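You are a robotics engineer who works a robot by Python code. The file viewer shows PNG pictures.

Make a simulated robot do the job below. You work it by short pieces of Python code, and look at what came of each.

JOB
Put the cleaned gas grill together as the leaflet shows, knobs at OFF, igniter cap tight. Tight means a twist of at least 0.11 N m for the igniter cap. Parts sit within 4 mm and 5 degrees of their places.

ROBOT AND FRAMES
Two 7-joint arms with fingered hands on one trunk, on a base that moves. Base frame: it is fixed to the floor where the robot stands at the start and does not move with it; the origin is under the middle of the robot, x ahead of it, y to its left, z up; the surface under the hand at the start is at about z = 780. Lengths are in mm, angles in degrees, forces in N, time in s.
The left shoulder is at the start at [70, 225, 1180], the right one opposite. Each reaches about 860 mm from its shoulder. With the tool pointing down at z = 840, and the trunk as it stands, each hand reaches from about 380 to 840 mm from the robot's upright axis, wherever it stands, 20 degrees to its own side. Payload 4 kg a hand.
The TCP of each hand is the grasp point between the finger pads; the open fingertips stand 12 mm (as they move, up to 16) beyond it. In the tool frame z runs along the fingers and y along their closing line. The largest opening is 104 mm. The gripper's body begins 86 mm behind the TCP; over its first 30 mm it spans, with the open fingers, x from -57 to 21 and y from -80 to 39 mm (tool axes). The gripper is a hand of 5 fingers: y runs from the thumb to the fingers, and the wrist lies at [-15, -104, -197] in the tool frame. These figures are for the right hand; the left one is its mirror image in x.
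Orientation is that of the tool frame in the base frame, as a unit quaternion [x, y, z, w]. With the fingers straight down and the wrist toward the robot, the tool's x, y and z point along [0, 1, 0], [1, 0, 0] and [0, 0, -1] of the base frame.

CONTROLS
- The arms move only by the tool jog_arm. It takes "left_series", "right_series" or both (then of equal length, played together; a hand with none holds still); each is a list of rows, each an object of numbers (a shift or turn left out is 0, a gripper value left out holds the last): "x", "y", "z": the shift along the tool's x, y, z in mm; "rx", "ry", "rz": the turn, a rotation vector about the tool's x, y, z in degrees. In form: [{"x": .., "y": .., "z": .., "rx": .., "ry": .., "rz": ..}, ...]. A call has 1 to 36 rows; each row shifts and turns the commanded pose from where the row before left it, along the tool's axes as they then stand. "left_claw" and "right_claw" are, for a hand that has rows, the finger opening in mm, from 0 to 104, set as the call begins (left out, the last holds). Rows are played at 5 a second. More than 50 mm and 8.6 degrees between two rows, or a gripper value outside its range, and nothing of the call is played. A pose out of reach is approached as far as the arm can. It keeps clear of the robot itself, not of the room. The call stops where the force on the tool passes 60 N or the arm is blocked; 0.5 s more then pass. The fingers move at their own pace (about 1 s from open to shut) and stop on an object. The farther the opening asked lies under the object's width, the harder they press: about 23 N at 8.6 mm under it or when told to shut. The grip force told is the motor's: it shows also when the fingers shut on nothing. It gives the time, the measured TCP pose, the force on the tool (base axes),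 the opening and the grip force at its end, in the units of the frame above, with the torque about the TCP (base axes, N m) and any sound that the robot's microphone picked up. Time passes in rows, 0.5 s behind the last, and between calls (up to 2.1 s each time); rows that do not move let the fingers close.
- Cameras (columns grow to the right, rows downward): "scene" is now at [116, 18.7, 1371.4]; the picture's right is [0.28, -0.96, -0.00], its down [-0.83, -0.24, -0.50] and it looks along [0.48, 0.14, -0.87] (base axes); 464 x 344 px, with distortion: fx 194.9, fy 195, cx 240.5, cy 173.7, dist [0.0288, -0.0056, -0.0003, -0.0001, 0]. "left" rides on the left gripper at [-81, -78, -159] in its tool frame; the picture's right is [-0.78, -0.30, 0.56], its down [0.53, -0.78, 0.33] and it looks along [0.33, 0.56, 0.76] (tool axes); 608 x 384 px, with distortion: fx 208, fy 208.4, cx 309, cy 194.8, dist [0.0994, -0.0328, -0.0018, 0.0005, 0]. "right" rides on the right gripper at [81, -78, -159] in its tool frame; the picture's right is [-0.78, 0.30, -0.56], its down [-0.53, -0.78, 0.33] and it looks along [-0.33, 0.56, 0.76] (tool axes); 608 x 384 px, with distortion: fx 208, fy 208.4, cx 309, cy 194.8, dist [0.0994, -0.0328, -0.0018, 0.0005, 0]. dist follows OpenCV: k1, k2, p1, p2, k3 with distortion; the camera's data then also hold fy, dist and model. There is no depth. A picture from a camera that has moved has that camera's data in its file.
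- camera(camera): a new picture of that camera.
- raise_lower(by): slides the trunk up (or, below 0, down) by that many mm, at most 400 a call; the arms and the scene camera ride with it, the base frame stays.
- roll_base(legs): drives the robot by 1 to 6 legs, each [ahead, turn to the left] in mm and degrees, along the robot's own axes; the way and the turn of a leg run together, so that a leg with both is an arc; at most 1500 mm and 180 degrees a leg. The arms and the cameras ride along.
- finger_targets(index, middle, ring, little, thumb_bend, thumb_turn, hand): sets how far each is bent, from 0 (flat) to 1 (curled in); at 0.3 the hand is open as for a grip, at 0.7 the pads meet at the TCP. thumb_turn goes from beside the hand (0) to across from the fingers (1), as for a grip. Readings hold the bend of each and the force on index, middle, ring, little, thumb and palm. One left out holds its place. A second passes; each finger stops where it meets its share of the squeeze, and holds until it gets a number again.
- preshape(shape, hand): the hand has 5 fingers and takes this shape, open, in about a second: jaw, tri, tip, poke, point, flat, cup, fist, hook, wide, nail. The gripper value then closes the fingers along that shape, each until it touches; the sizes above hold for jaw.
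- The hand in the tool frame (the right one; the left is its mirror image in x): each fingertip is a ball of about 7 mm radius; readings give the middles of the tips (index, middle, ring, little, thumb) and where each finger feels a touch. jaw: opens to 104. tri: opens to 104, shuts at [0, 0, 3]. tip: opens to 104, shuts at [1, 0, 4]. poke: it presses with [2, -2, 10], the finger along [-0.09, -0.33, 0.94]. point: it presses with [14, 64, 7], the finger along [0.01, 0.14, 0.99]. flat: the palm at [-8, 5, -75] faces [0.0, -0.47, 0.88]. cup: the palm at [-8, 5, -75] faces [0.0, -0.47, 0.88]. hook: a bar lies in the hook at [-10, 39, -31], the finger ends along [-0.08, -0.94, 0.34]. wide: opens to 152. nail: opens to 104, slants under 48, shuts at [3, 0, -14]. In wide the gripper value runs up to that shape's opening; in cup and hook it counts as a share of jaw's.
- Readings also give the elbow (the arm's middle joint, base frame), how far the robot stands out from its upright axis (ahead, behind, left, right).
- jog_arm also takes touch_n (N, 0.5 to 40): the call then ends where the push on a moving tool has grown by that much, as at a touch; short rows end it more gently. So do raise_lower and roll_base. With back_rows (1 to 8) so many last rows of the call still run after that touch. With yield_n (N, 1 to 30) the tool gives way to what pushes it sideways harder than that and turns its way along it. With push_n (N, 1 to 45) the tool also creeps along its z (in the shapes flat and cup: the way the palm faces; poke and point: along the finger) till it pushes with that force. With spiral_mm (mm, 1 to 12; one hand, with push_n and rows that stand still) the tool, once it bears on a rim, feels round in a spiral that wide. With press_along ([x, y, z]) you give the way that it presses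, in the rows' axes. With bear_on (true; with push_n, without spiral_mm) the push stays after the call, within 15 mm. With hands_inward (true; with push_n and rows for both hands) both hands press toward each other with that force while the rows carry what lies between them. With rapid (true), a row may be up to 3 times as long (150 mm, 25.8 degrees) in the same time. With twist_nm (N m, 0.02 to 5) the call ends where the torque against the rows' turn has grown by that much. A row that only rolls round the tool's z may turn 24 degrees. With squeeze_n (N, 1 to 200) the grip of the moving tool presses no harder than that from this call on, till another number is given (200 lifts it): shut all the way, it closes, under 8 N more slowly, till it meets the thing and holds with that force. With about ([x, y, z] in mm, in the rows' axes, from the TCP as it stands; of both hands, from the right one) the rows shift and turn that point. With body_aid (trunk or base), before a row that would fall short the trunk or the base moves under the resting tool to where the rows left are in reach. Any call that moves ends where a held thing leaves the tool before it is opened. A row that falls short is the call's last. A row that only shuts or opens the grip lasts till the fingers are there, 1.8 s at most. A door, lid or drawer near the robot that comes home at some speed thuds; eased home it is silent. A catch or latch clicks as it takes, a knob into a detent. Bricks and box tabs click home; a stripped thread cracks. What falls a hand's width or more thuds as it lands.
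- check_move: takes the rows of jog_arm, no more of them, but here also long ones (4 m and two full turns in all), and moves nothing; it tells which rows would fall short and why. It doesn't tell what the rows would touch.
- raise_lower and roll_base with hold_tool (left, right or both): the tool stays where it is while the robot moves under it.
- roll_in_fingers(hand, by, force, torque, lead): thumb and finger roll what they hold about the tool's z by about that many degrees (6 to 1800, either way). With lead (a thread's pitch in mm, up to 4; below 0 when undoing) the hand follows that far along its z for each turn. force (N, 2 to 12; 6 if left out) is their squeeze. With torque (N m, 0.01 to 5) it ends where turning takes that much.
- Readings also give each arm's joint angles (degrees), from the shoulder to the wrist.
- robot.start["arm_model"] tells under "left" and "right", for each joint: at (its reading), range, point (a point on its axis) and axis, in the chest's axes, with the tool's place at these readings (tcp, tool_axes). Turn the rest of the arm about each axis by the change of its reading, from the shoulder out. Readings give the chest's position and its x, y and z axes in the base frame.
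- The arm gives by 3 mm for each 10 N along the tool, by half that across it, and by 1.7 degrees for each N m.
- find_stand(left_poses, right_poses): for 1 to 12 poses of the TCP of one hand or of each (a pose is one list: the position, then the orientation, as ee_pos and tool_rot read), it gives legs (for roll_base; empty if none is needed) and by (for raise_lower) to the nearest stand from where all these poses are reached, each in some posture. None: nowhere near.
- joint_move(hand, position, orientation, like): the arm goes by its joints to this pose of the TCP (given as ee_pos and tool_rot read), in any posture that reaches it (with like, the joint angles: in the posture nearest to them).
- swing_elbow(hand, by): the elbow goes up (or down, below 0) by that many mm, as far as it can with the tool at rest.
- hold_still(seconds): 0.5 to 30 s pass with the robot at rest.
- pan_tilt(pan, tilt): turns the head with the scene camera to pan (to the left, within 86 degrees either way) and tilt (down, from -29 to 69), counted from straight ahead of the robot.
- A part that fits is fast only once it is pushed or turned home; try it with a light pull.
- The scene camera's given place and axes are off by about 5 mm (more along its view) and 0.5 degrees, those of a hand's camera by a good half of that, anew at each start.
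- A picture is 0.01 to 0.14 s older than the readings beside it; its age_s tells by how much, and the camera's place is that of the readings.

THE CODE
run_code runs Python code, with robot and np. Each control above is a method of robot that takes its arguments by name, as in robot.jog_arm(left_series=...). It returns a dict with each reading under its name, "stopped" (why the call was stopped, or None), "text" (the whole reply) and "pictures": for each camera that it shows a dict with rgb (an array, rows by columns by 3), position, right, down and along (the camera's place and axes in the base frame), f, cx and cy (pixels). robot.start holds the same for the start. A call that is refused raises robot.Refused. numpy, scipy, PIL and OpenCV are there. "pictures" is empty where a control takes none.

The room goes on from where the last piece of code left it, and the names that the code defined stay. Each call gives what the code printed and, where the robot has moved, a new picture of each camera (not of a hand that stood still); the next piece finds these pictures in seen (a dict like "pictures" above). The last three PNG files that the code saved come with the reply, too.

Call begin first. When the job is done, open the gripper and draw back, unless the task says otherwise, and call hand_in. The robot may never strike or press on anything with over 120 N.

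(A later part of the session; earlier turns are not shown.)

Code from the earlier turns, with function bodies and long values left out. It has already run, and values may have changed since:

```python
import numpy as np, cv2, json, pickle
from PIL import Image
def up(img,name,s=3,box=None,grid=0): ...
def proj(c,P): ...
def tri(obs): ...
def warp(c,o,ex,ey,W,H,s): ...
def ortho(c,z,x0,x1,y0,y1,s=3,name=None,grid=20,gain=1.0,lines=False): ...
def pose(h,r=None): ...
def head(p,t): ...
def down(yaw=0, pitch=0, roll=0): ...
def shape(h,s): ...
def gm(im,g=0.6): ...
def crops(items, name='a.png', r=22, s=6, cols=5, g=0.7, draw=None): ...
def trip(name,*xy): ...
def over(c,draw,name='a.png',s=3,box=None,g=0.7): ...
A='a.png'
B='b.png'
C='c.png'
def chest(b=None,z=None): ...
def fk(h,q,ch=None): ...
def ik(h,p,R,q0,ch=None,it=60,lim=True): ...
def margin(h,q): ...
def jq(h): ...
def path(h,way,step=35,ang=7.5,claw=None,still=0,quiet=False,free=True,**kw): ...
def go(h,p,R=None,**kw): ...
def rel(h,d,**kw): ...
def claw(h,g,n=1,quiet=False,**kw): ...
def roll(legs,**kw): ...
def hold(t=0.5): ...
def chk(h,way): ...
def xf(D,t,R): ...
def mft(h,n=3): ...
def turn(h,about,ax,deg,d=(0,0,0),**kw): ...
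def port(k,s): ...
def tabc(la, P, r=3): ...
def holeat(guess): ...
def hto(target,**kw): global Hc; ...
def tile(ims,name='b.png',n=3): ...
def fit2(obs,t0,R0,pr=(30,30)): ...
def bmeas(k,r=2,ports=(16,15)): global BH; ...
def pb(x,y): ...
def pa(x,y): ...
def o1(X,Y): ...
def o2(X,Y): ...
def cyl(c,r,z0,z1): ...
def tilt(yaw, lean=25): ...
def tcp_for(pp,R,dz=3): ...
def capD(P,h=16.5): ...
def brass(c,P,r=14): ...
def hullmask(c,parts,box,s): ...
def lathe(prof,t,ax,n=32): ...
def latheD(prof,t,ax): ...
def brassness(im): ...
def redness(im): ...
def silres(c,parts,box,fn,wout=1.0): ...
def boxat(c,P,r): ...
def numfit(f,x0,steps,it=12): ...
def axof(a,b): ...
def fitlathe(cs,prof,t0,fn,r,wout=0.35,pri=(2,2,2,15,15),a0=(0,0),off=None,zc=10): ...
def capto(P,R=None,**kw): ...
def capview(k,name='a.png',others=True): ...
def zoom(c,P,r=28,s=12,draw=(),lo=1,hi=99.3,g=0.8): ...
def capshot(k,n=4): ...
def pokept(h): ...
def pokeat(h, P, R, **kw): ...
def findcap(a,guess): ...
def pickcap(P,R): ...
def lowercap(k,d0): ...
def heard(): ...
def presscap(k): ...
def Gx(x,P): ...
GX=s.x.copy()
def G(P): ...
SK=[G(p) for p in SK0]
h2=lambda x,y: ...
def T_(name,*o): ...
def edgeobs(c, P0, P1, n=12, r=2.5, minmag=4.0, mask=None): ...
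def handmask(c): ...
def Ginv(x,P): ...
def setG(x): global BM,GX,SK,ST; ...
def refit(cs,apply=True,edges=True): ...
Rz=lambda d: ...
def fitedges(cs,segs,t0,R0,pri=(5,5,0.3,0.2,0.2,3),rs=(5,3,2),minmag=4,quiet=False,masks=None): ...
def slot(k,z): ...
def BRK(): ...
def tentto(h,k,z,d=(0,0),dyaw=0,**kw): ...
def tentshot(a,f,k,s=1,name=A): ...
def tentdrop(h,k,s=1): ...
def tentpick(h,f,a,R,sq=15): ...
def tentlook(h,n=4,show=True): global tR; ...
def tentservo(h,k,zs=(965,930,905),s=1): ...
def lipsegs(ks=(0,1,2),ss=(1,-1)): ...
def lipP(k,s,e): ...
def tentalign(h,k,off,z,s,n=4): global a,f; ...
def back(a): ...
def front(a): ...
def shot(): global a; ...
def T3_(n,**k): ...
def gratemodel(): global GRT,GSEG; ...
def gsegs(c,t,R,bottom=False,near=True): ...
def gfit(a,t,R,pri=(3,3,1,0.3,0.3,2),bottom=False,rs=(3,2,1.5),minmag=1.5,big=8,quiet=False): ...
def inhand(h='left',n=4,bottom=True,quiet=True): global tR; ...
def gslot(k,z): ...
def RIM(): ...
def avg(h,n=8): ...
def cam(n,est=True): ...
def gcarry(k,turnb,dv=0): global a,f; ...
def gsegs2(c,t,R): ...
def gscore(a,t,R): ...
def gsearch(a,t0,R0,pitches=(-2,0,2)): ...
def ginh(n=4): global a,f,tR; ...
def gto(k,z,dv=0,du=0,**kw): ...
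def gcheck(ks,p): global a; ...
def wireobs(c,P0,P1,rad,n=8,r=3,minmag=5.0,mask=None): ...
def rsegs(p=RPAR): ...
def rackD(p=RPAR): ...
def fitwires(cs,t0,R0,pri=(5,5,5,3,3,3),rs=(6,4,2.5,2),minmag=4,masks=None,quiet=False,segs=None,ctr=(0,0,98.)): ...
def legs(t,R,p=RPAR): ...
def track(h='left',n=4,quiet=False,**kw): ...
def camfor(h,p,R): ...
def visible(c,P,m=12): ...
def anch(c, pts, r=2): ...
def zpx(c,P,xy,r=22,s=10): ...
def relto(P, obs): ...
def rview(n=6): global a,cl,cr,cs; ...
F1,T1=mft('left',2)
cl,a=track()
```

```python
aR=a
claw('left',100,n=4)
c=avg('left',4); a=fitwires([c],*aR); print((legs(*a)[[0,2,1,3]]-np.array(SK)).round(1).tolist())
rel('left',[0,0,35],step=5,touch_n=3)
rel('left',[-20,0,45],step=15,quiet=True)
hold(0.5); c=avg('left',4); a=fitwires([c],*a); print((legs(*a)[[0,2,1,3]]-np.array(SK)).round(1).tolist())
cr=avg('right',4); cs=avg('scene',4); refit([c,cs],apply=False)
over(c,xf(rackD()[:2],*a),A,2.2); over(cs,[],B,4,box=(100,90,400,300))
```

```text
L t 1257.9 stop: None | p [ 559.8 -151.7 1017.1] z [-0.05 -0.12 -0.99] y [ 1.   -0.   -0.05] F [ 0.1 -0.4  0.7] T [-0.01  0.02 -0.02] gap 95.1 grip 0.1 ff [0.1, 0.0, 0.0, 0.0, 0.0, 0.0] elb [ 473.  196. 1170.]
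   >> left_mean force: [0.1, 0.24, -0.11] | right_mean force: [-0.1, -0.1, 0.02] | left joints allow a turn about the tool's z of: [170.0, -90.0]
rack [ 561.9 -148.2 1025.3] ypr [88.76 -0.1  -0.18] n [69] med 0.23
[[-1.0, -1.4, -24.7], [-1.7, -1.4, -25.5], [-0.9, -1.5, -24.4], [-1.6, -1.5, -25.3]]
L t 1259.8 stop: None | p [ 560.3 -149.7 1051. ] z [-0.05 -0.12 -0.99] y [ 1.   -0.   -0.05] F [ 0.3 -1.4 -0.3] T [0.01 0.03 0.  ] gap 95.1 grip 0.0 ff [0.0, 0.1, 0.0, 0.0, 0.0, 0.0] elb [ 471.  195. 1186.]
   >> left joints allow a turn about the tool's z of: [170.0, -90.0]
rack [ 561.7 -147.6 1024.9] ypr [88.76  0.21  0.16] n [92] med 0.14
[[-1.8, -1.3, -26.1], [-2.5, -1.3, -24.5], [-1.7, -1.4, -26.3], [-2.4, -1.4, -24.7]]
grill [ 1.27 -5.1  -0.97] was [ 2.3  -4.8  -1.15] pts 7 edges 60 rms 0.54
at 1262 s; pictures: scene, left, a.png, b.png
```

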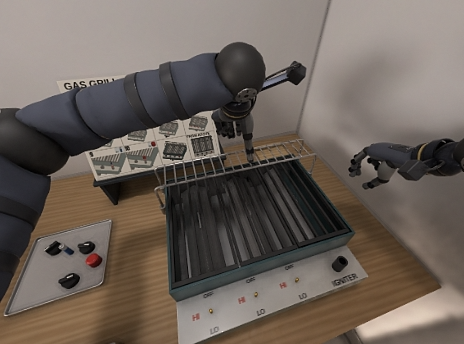

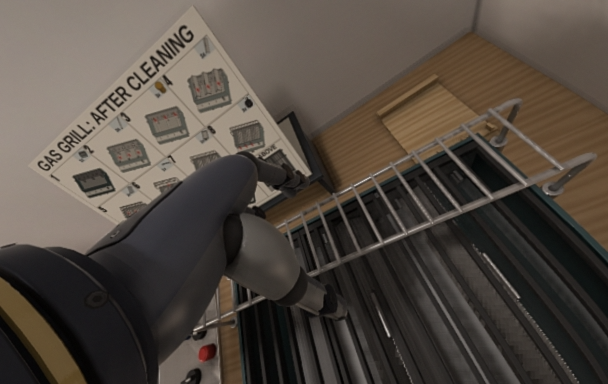

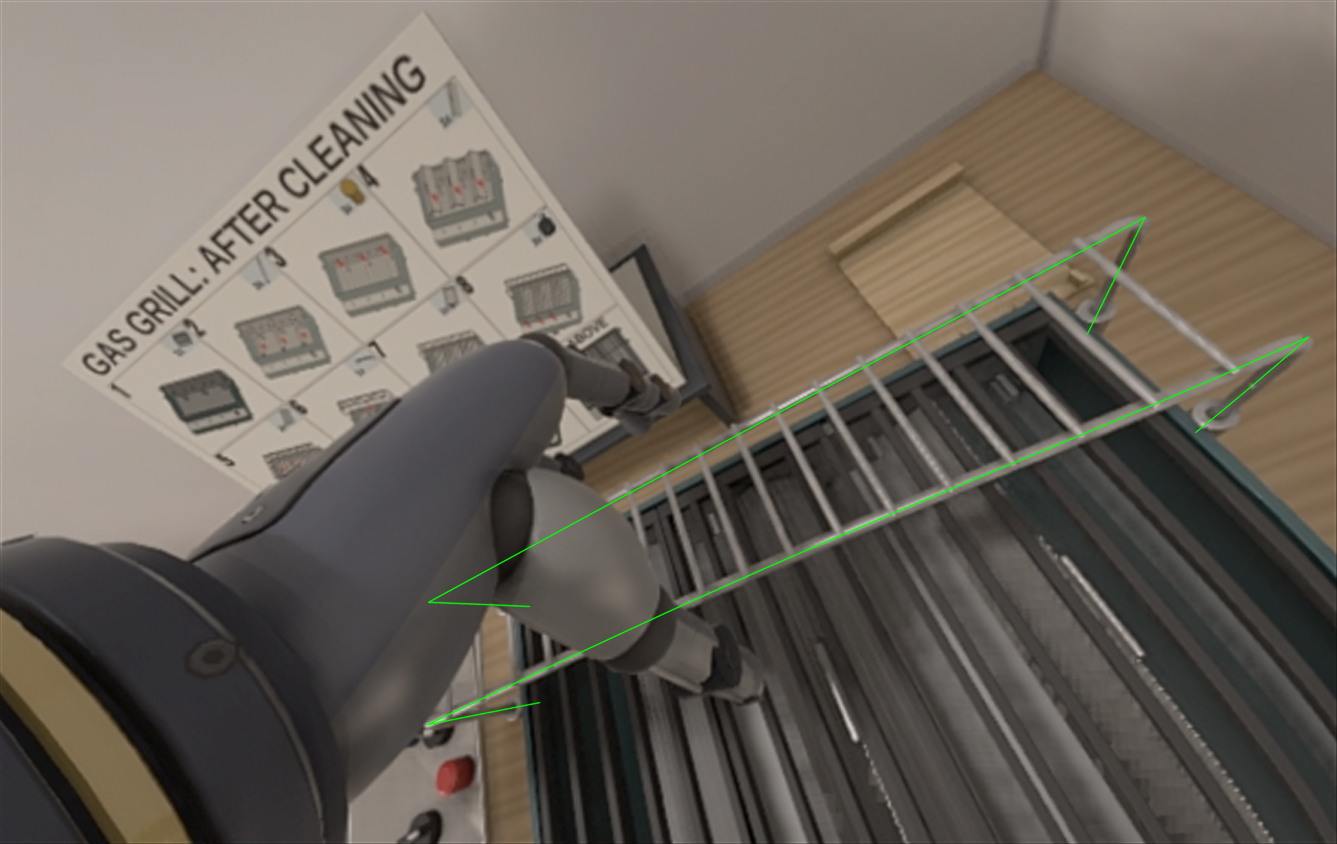

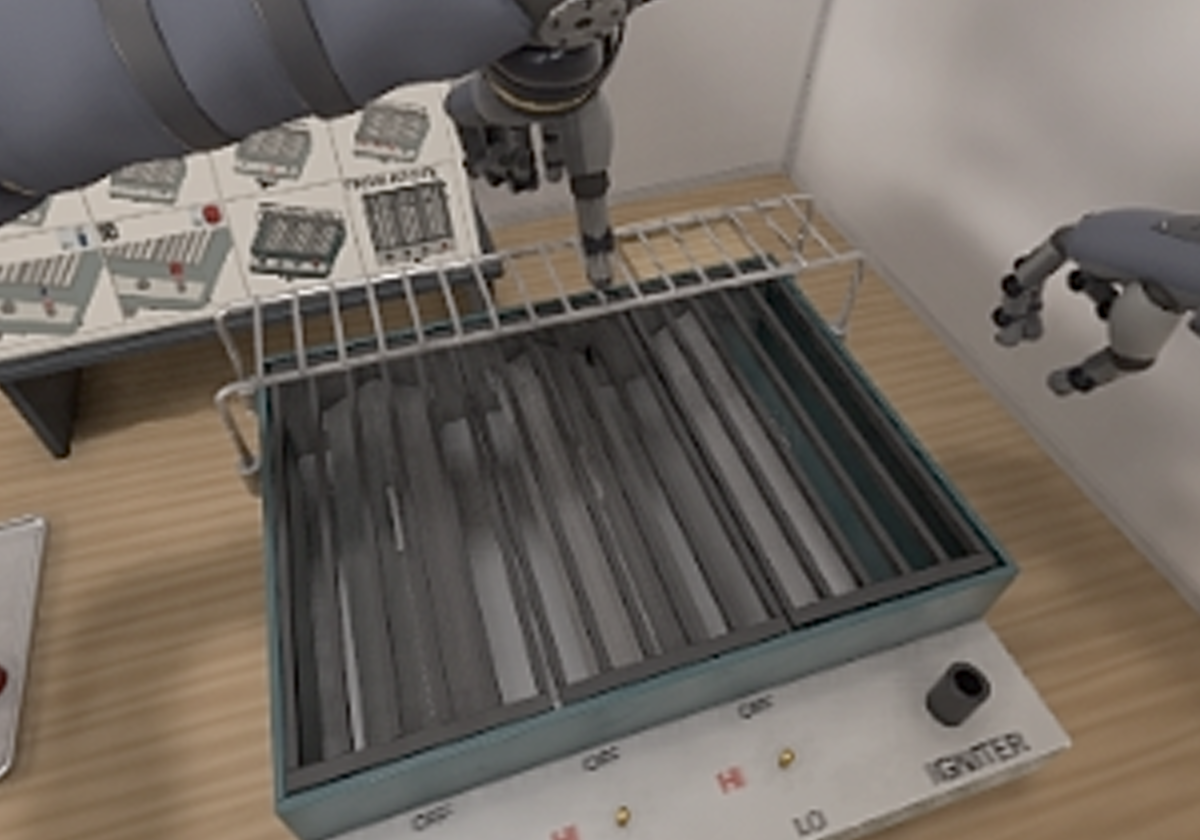

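```python
RACKFIN=a
path('left',[(np.array([480,-60,1120.]),down(-5)),(np.array([440,150,1080.]),down(-15))],step=30,ang=5)
go('right',[400,-330,1070],down(15),step=25,ang=5)
shape('left','tri'); claw('left',30,quiet=True)
roll([[-380,0],[0,10]])
cs=head(0,35); up(gm(cs),A,2.5)
```

```text
(resync left [  4.1 -25.1   4.8] [ 0.3 -0.2 -1. ] )
L t 1264.5 stop: None | p [ 444.1  124.9 1084.8] z [-0.01 -0.   -1.  ] y [ 0.97 -0.24 -0.01] F [1.  0.3 0. ] T [-0.02  0.01  0.  ] gap 95.1 grip 0.1 ff [0.1, 0.0, 0.0, 0.1, 0.1, 0.0] elb [ 353.  469. 1230.]
   >> left hand out of reach, approached as far as the arm can: row 12 (row 12: joint 4 at its end (1 is at the shoulder); short by 27.0 mm and 1.0 degrees) | left joints allow a turn about the tool's z of: [240.0, -130.0]
R t 1266.6 stop: None | p [ 399.8 -330.7 1069.5] z [ 0.01 -0.01 -1.  ] y [0.97 0.26 0.  ] F [-0.7 -0.  -0.1] T [-0.01  0.01 -0.03] gap 23.0 grip 0.1 ff [0.0, 0.0, 0.1, 0.0, 0.0, 0.0] elb [ 110. -533. 1085.]
   >> right joints allow a turn about the tool's z of: [150.0, -200.0]
base [-341.26   84.01   -0.3 ] None chest z 1179.9 [] elbows [ -98.  589. 1235.] [-172. -441. 1086.]
at 1274 s; pictures: scene, right, left, a.png
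```

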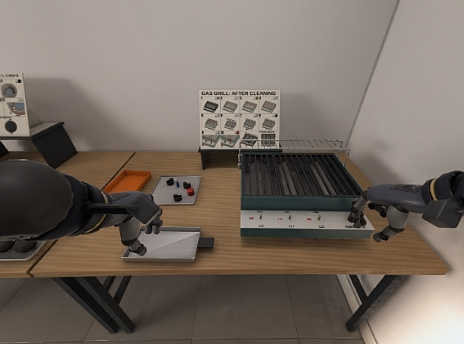

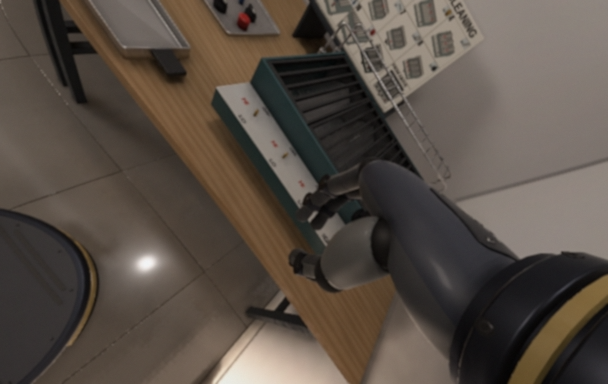

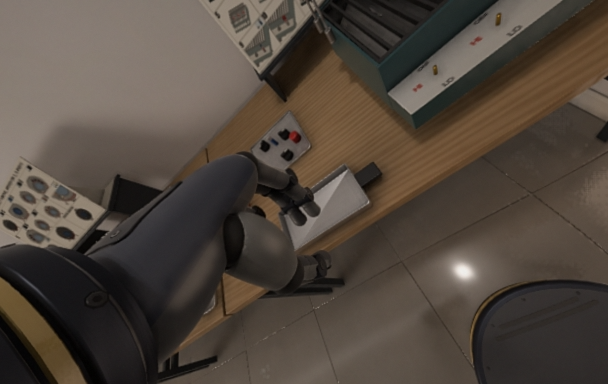

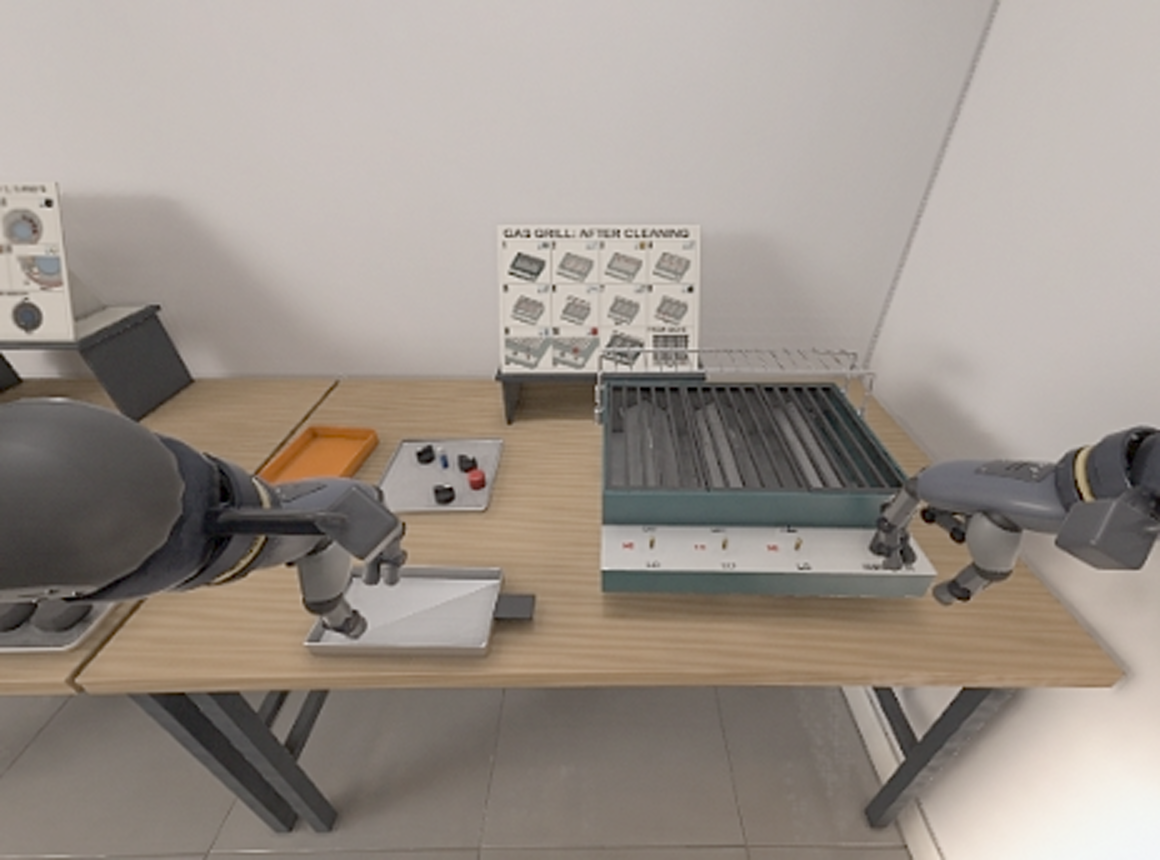

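```python
print(pose('left')[0],pose('right')[0])
q0=jq('right'); res=[]
tg=[np.array(x,float) for x in ([215,-140,815],[450,-140,815],[305,-40,815],[305,-240,815],[215,-40,800],[215,-240,800])]
for yaw in (-45,-30,-15,0,15):
  for pit in (30,45,60,75):
    for rl in (-30,-15,0,15,30):
        R=down(yaw,pit,rl); c_=camfor('right',[0,0,0],R); p=np.array([-20,-140,812.])-c_['position']; c_=camfor('right',p,R)
        if all(visible(c_,t,25) for t in tg):
            for dz in (0,-120):
                q,ok=ik('right',p,R,q0,chest(z=1180+dz))
                if ok: res.append((margin('right',q).min().round(),yaw,pit,rl,dz,p.round(),fk('right',q,chest(z=1180+dz))[2][3].round(),proj(c_,tg[1]).round()))
res.sort(key=lambda r:-r[0])
for r in res[:20]: print(r)
```

```text
[  47.3   262.05 1084.3 ] [  79.93 -194.35 1069.6 ]
(np.float64(56.0), 15, 30, 30, 0, array([128., -92., 695.]), array([-193., -395.,  984.]), array([423., 113.]))
(np.float64(52.0), 0, 30, 30, 0, array([ 135., -132.,  695.]), array([-288., -356.,  929.]), array([358.,  97.]))
(np.float64(49.0), 15, 30, 15, 0, array([ 138., -138.,  698.]), array([-276., -369.,  941.]), array([384., 116.]))
(np.float64(47.0), -15, 30, 30, 0, array([ 132., -172.,  695.]), array([-352., -278.,  890.]), array([297.,  81.]))
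(np.float64(45.0), 0, 30, 15, 0, array([ 133., -179.,  698.]), array([-340., -306.,  901.]), array([329.,  86.]))
(np.float64(33.0), 15, 30, 30, -120, array([128., -92., 695.]), array([-267., -402.,  857.]), array([423., 113.]))
(np.float64(32.0), -30, 30, 30, 0, array([ 119., -211.,  695.]), array([-383., -195.,  873.]), array([229.,  61.]))
(np.float64(29.0), 0, 30, 30, -120, array([ 135., -132.,  695.]), array([-327., -351.,  810.]), array([358.,  97.]))
(np.float64(28.0), 15, 30, 15, -120, array([ 138., -138.,  698.]), array([-304., -377.,  830.]), array([384., 116.]))
(np.float64(25.0), -15, 30, 30, -120, array([ 132., -172.,  695.]), array([-368., -293.,  782.]), array([297.,  81.]))
(np.float64(23.0), 0, 30, 15, -120, array([ 133., -179.,  698.]), array([-348., -332.,  801.]), array([329.,  86.]))
(np.float64(21.0), -30, 30, 30, -120, array([ 119., -211.,  695.]), array([-396., -231.,  767.]), array([229.,  61.]))
(np.float64(20.0), 15, 60, -30, 0, array([ 137., -254.,  830.]), array([-377., -127.,  867.]), array([187., 144.]))
(np.float64(15.0), 15, 60, -30, -120, array([ 137., -254.,  830.]), array([-387., -208.,  757.]), array([187., 144.]))
at 1274 s; pictures: none, as the robot has not moved
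```

```python
way=[(np.array([70,-170,950.]),down(8,12,12)),(np.array([55,-132,700.]),down(0,30,30))]
chk('right',way)
path('right',way,step=30,ang=5)
hold(0.5); u1=avg('right',8); up(gm(u1,0.55),A,2.2); over(u1,[],B,6,box=(250,20,470,180),g=0.5)
```

```text
every row is in reach
R t 1277.3 stop: None | p [  58.6 -134.6  700.8] z [ 0.43  0.5  -0.75] y [0.86 0.   0.5 ] F [ 0.2  0.8 -0.2] T [-0.02  0.   -0.01] gap 23.0 grip 0.0 ff [0.1, 0.0, 0.0, 0.1, 0.1, 0.0] elb [-355. -364.  946.]
   >> right joints allow a turn about the tool's z of: [40.0, -260.0]
at 1278 s; pictures: scene, right, a.png, b.png
```

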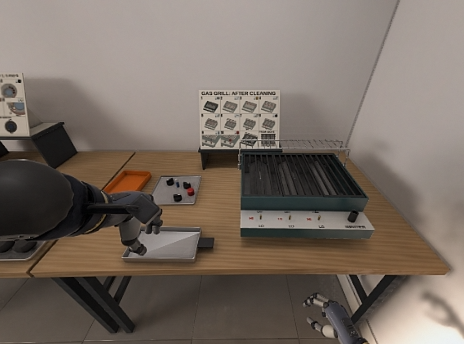

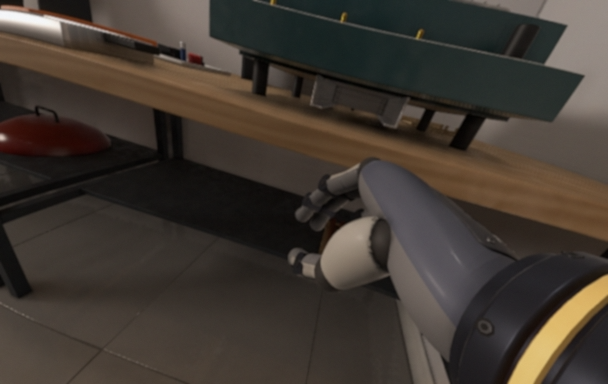

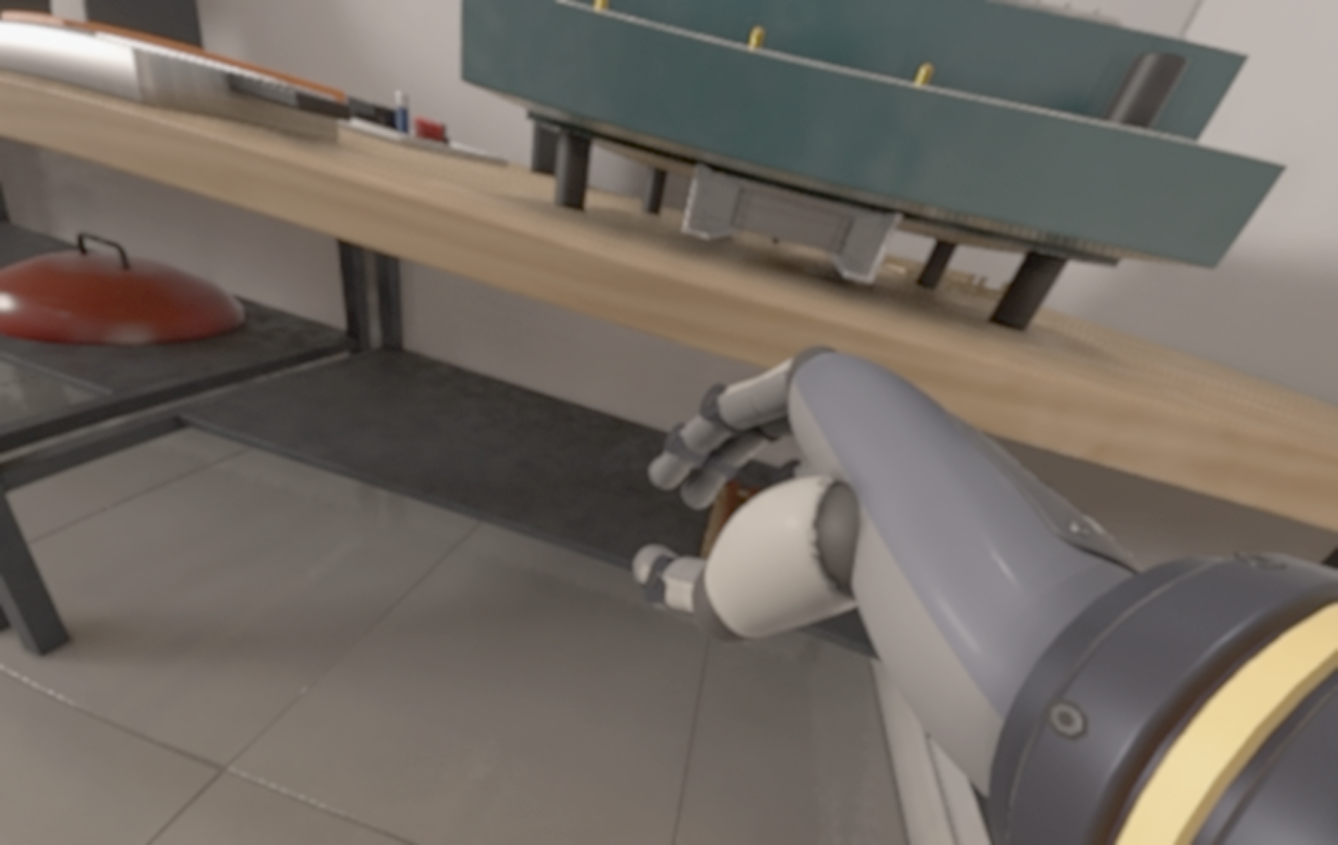

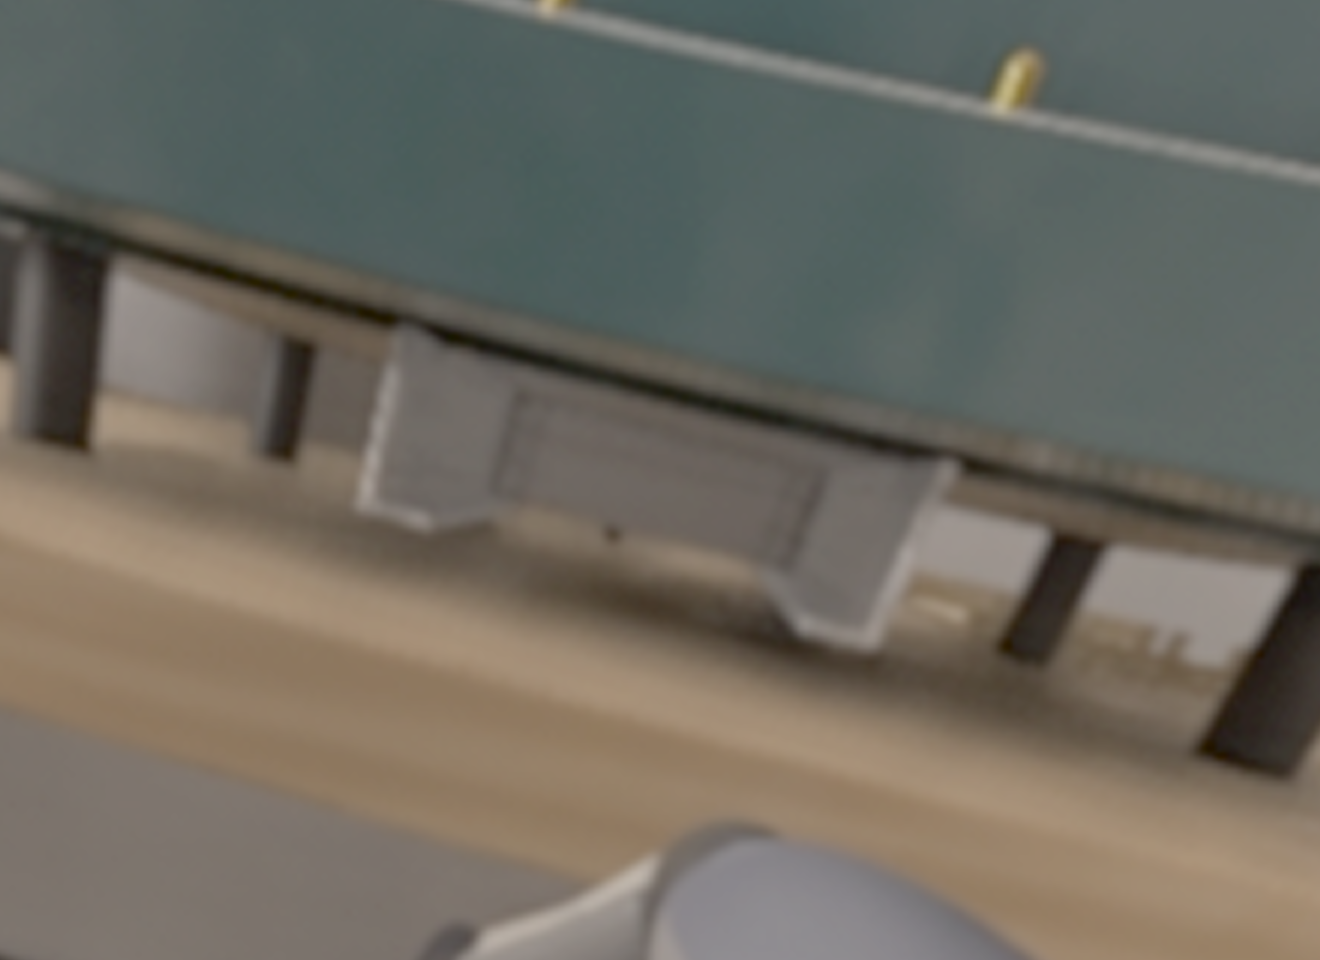

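```python
go('right',[85,-250,705],down(0,30,30),step=30,quiet=True); hold(0.5); u2=avg('right',8)
go('right',[80,-50,705],down(-18,30,30),step=30,ang=4,quiet=True); hold(0.5); u3=avg('right',8)
U=[u1,u2,u3]
def front(c,u,v0,v1,z0,z1,s=4,g=0.55):
    im=gm(warp(c,[u,v1,z1],[0,-1,0],[0,0,-1],v1-v0,z1-z0,s),g).copy()
    for v in range(int(np.ceil(v0/20))*20,int(v1),20):
        X=int((v1-v)*s); cv2.line(im,(X,0),(X,8),(255,255,0),1); cv2.putText(im,str(v),(X-14,20),0,.38,(255,255,0),1)
    for z in range(int(np.ceil(z0/10))*10,int(z1),10):
        Y=int((z1-z)*s); cv2.line(im,(0,Y),(8,Y),(255,255,0),1); cv2.putText(im,str(z),(10,Y+4),0,.38,(255,255,0),1)
    return im
Image.fromarray(np.vstack([front(c,307,-280,-10,765,855,5) for c in U])).save(A)
print([c['position'].round(1) for c in U])
```

```text
[array([ -96.7, -142. ,  818.3]), array([ -70. , -258.9,  821.5]), array([-69.5,  -9.3, 823.6])]
at 1282 s; pictures: scene, right, a.png
```

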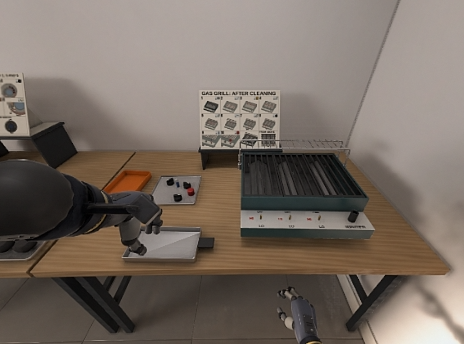

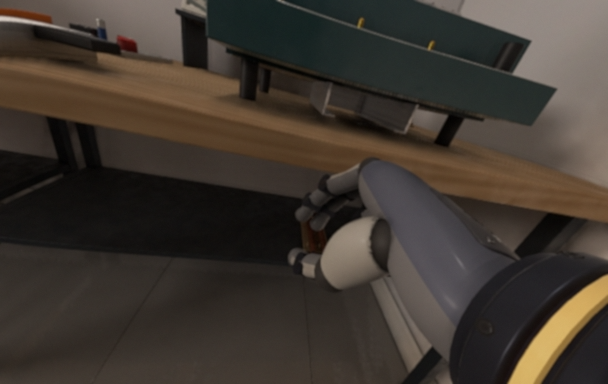

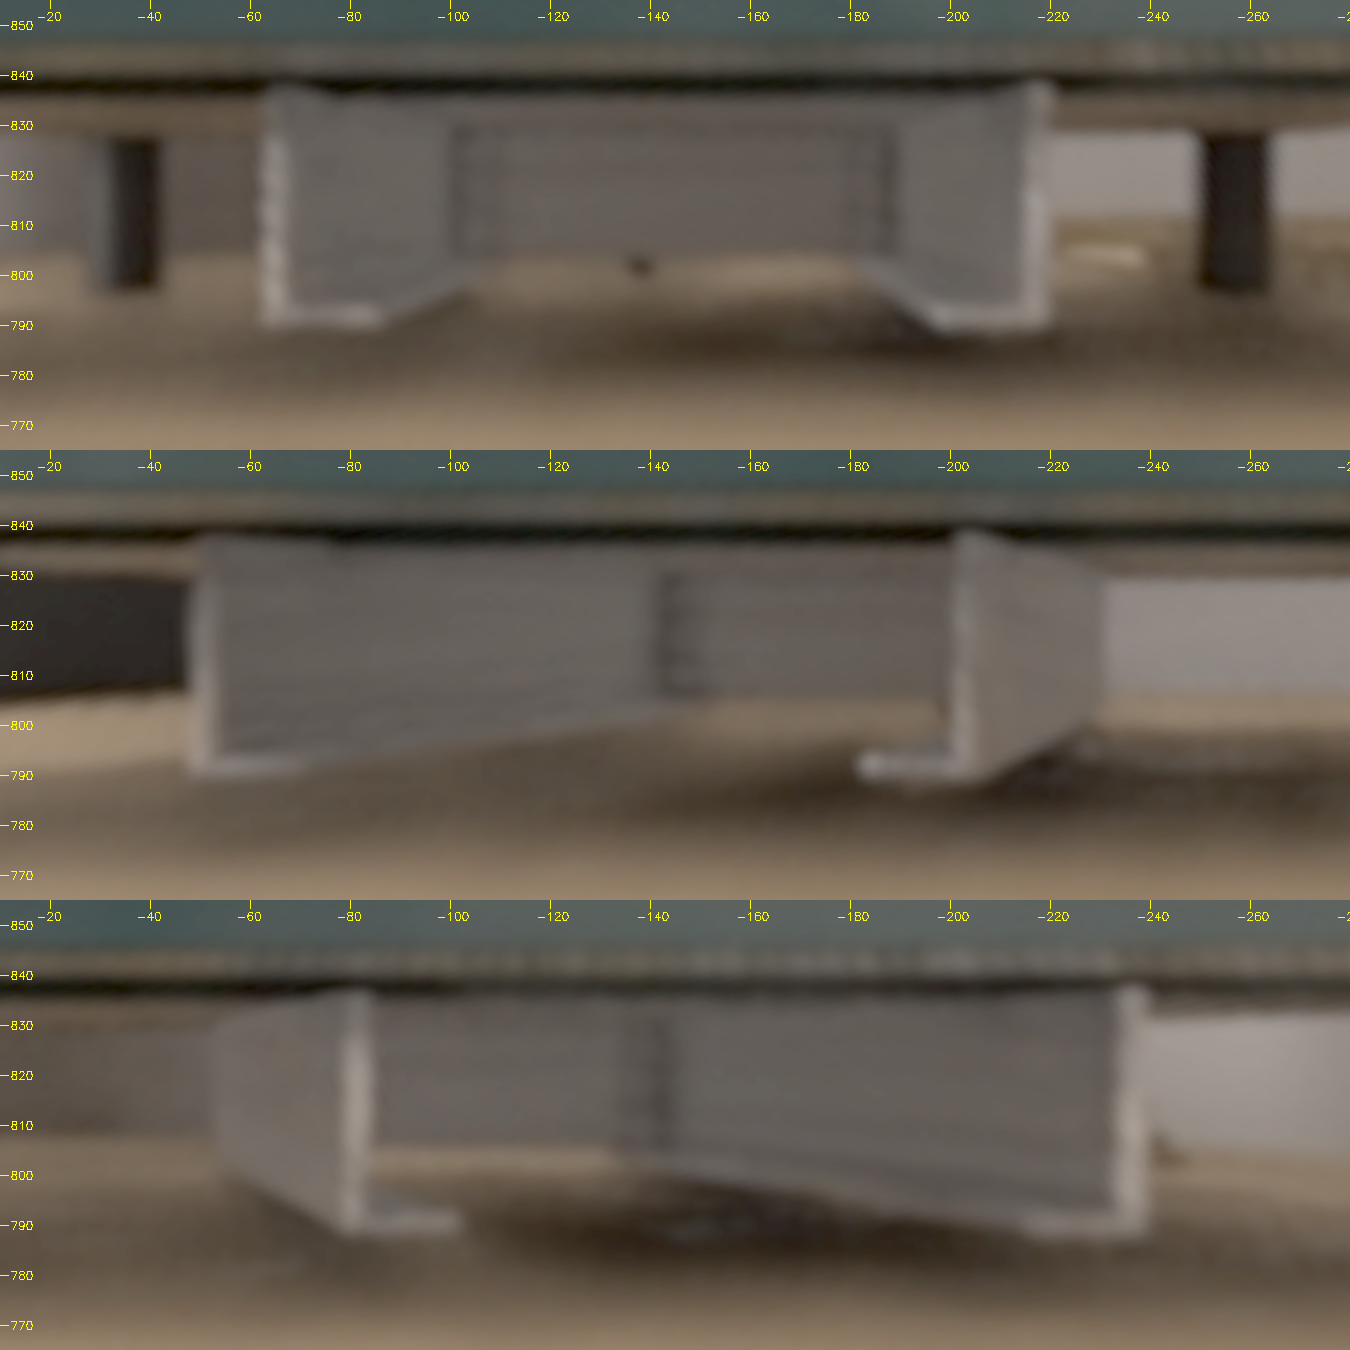

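```python
def fp(i,x,y): return (U[i],proj(U[i],[307,-10-x/5,855-y/5]))
def T(n,*o):
    P,e=tri([fp(*a) for a in o]); print(n,P.round(1),e,'grill frame',Ginv(GX,P).round(1)); return P
rl=T('L corner',(0,274,315),(1,204,315),(2,353,319))
rr=T('R corner',(0,1037,317),(1,962,315),(2,1134,325))
T('L lip',(0,383,316),(2,460,320)); T('R lip',(0,928,317),(1,858,314),(2,1025,325))
T('L top',(0,278,87),(1,210,86),(2,358,88)); T('R top',(0,1040,82),(1,967,80),(2,1134,86))
T('L back top',(0,455,128),(1,657,120)); T('R back top',(0,895,128),(2,668,115))
T('L back bot',(0,455,258),(1,657,255)); T('R back bot',(0,895,260),(2,668,255))
# panel front corners
crops([(c,P) for P in ([222,78,840],[222,78,875],[213,-358,840],[213,-358,875]) for c in (u1,u2,u3)],A,r=16,s=7,cols=6,g=0.55)
```

```text
L corner [266.7 -72.8 794.8] [0.2, 0.3, 0.1] grill frame [263.  -72.  794.8]
R corner [ 261.4 -209.1  794.8] [0.2, 0.6, 0.5] grill frame [ 260.4 -208.4  794.8]
L lip [266.8 -92.1 794.5] [0.0, 0.0] grill frame [263.5 -91.3 794.5]
R lip [ 262.5 -190.3  794.7] [0.5, 0.7, 0.5] grill frame [ 261.2 -189.6  794.7]
L top [266.9 -73.7 835.9] [0.4, 0.2, 0.1] grill frame [263.2 -72.9 835.9]
R top [ 262.5 -209.8  836.5] [0.2, 0.4, 0.3] grill frame [ 261.5 -209.1  836.5]
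L back top [499.2 -81.5 835.3] [0.3, 0.3] grill frame [495.6 -76.  835.3]
R back top [ 496.  -211.   835.4] [0.4, 0.4] grill frame [ 495.  -205.6  835.4]
L back bot [498.8 -81.5 795.7] [0.3, 0.3] grill frame [495.3 -76.1 795.7]
R back bot [ 495.5 -210.9  795. ] [0.4, 0.4] grill frame [ 494.5 -205.5  795. ]
at 1282 s; pictures: a.png
```

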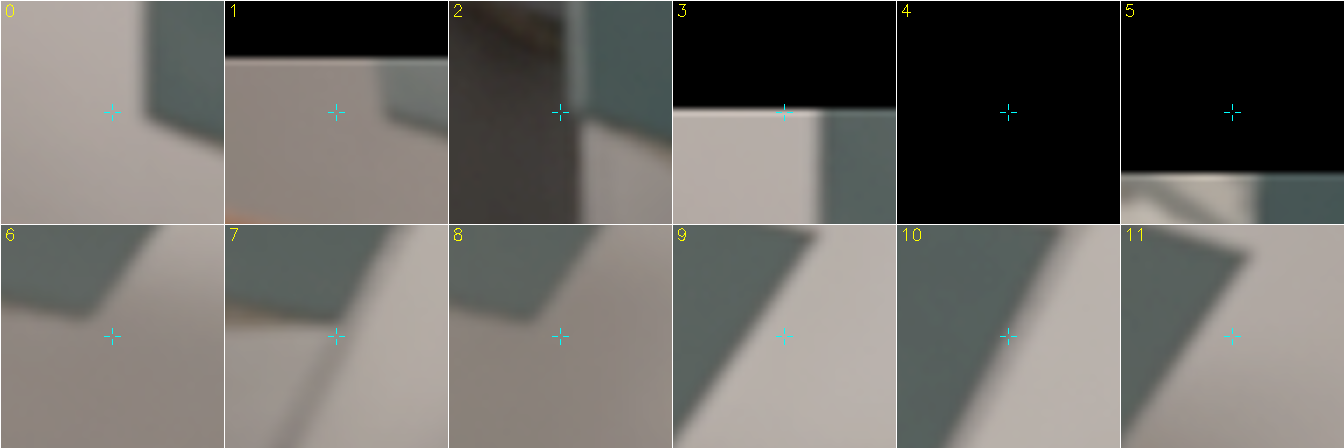

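```python
trip(A,(148,115),(386,115),(580,115)); trip(A,(90,322),(342,325),(535,322)); trip(A,(818,233),(1252,255))
go('right',[60,120,720],down(15,30,25),step=35,ang=5); hold(0.5); g1=avg('right',6)
go('left',[260,370,930],down(0,0),step=35,ang=6); hold(0.5); g2=avg('left',6)
up(gm(g1,0.6),B,2.2); up(gm(g2,0.7),C,2.2)
```

```text
[231.5  77.7 841.7] [0.5, 0.7, 0.8]
[ 221.6 -360.6  841.9] [0.9, 0.5, 0.3]
[ 217.9 -356.9  888.8] [0.4, 0.4]
R t 1284.0 stop: None | p [ 59.4 118.7 723.2] z [ 0.33  0.52 -0.79] y [0.84 0.22 0.5 ] F [-0.1 -0.2 -0.3] T [0.01 0.01 0.02] gap 23.0 grip 0.1 ff [0.0, 0.0, 0.0, 0.1, 0.0, 0.0] elb [-357. -160.  858.]
   >> right joints allow a turn about the tool's z of: [10.0, -300.0]
L t 1287.0 stop: None | p [261.5 369.9 929. ] z [ 0. -0. -1.] y [ 1. -0.  0.] F [-0.6 -0.9 -0.5] T [ 0.03 -0.01 -0.02] gap 29.1 grip 0.0 ff [0.0, 0.1, 0.1, 0.1, 0.0, 0.0] elb [ -82.  581. 1163.]
   >> left joints allow a turn about the tool's z of: [150.0, -150.0]
at 1287 s; pictures: scene, right, left, b.png, c.png
```

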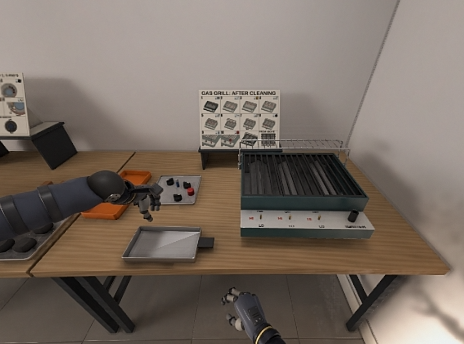

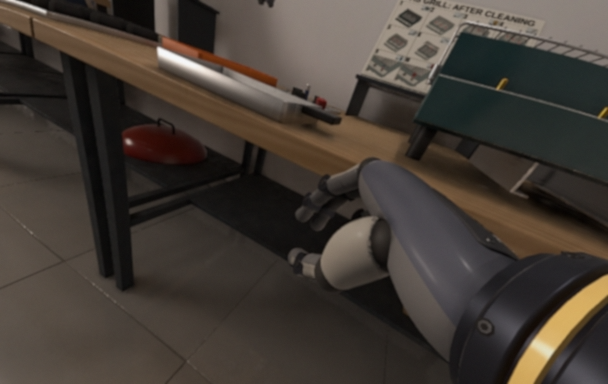

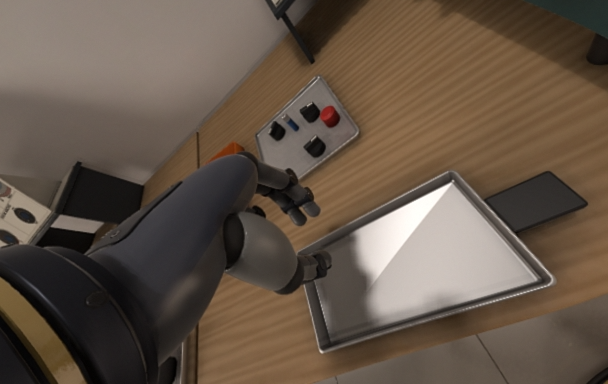

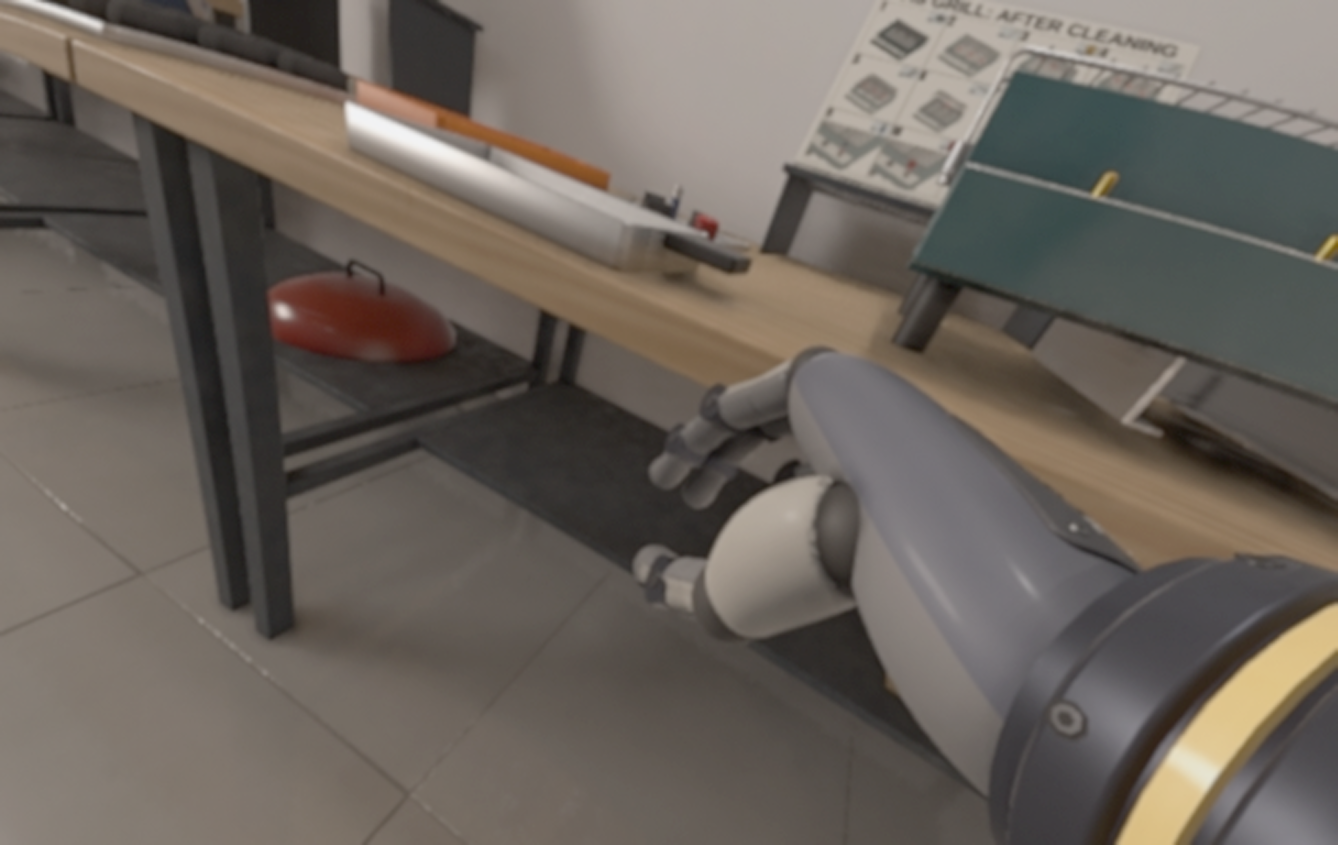

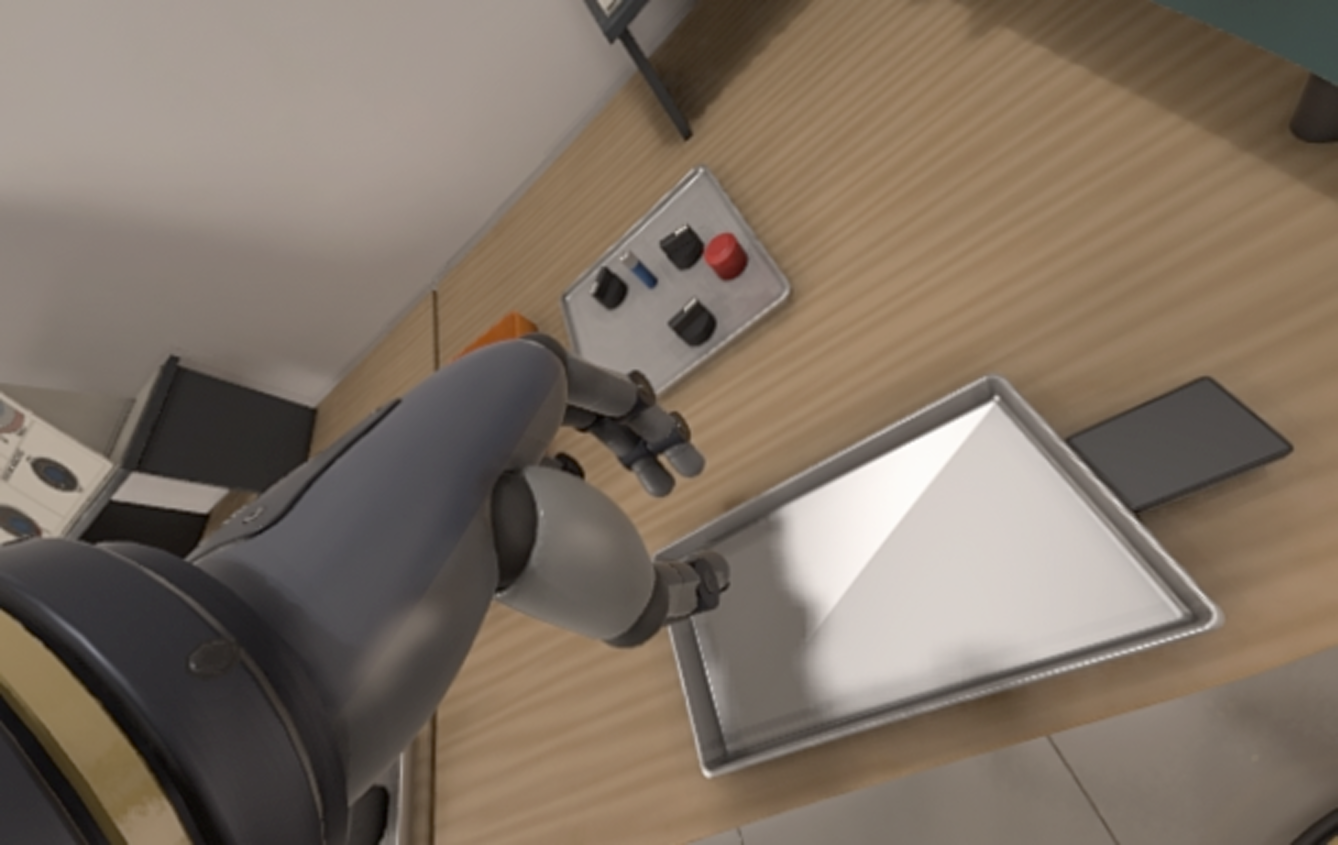

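```python
def px(c,x,y,s=2.2): return (c,((x+.5)/s-.5,(y+.5)/s-.5))
for n,a_,b_ in [('near-left top',(346,101),(706,779)),('near-right top',(632,222),(1226,620)),('handle near',(730,257),(1296,449))]:
    print(n,tri([px(g1,*a_),px(g2,*b_)]))
im=ortho(g2,806,150,350,200,560,3.6,grid=20); Image.fromarray(gm(im,0.8)).save(A)
im=gm(warp(g1,[186,530,830],[0,-1,0],[0,0,-1],340,60,4),0.6); Image.fromarray(im).save(B)
```

```text
near-left top (array([177.69, 468.36, 810.45]), [1.1, 1.1])
near-right top (array([172.27, 231.67, 810.97]), [0.8, 1.2])
handle near (array([213.4 , 177.62, 809.86]), [0.9, 1.8])
at 1287 s; pictures: a.png, b.png
```

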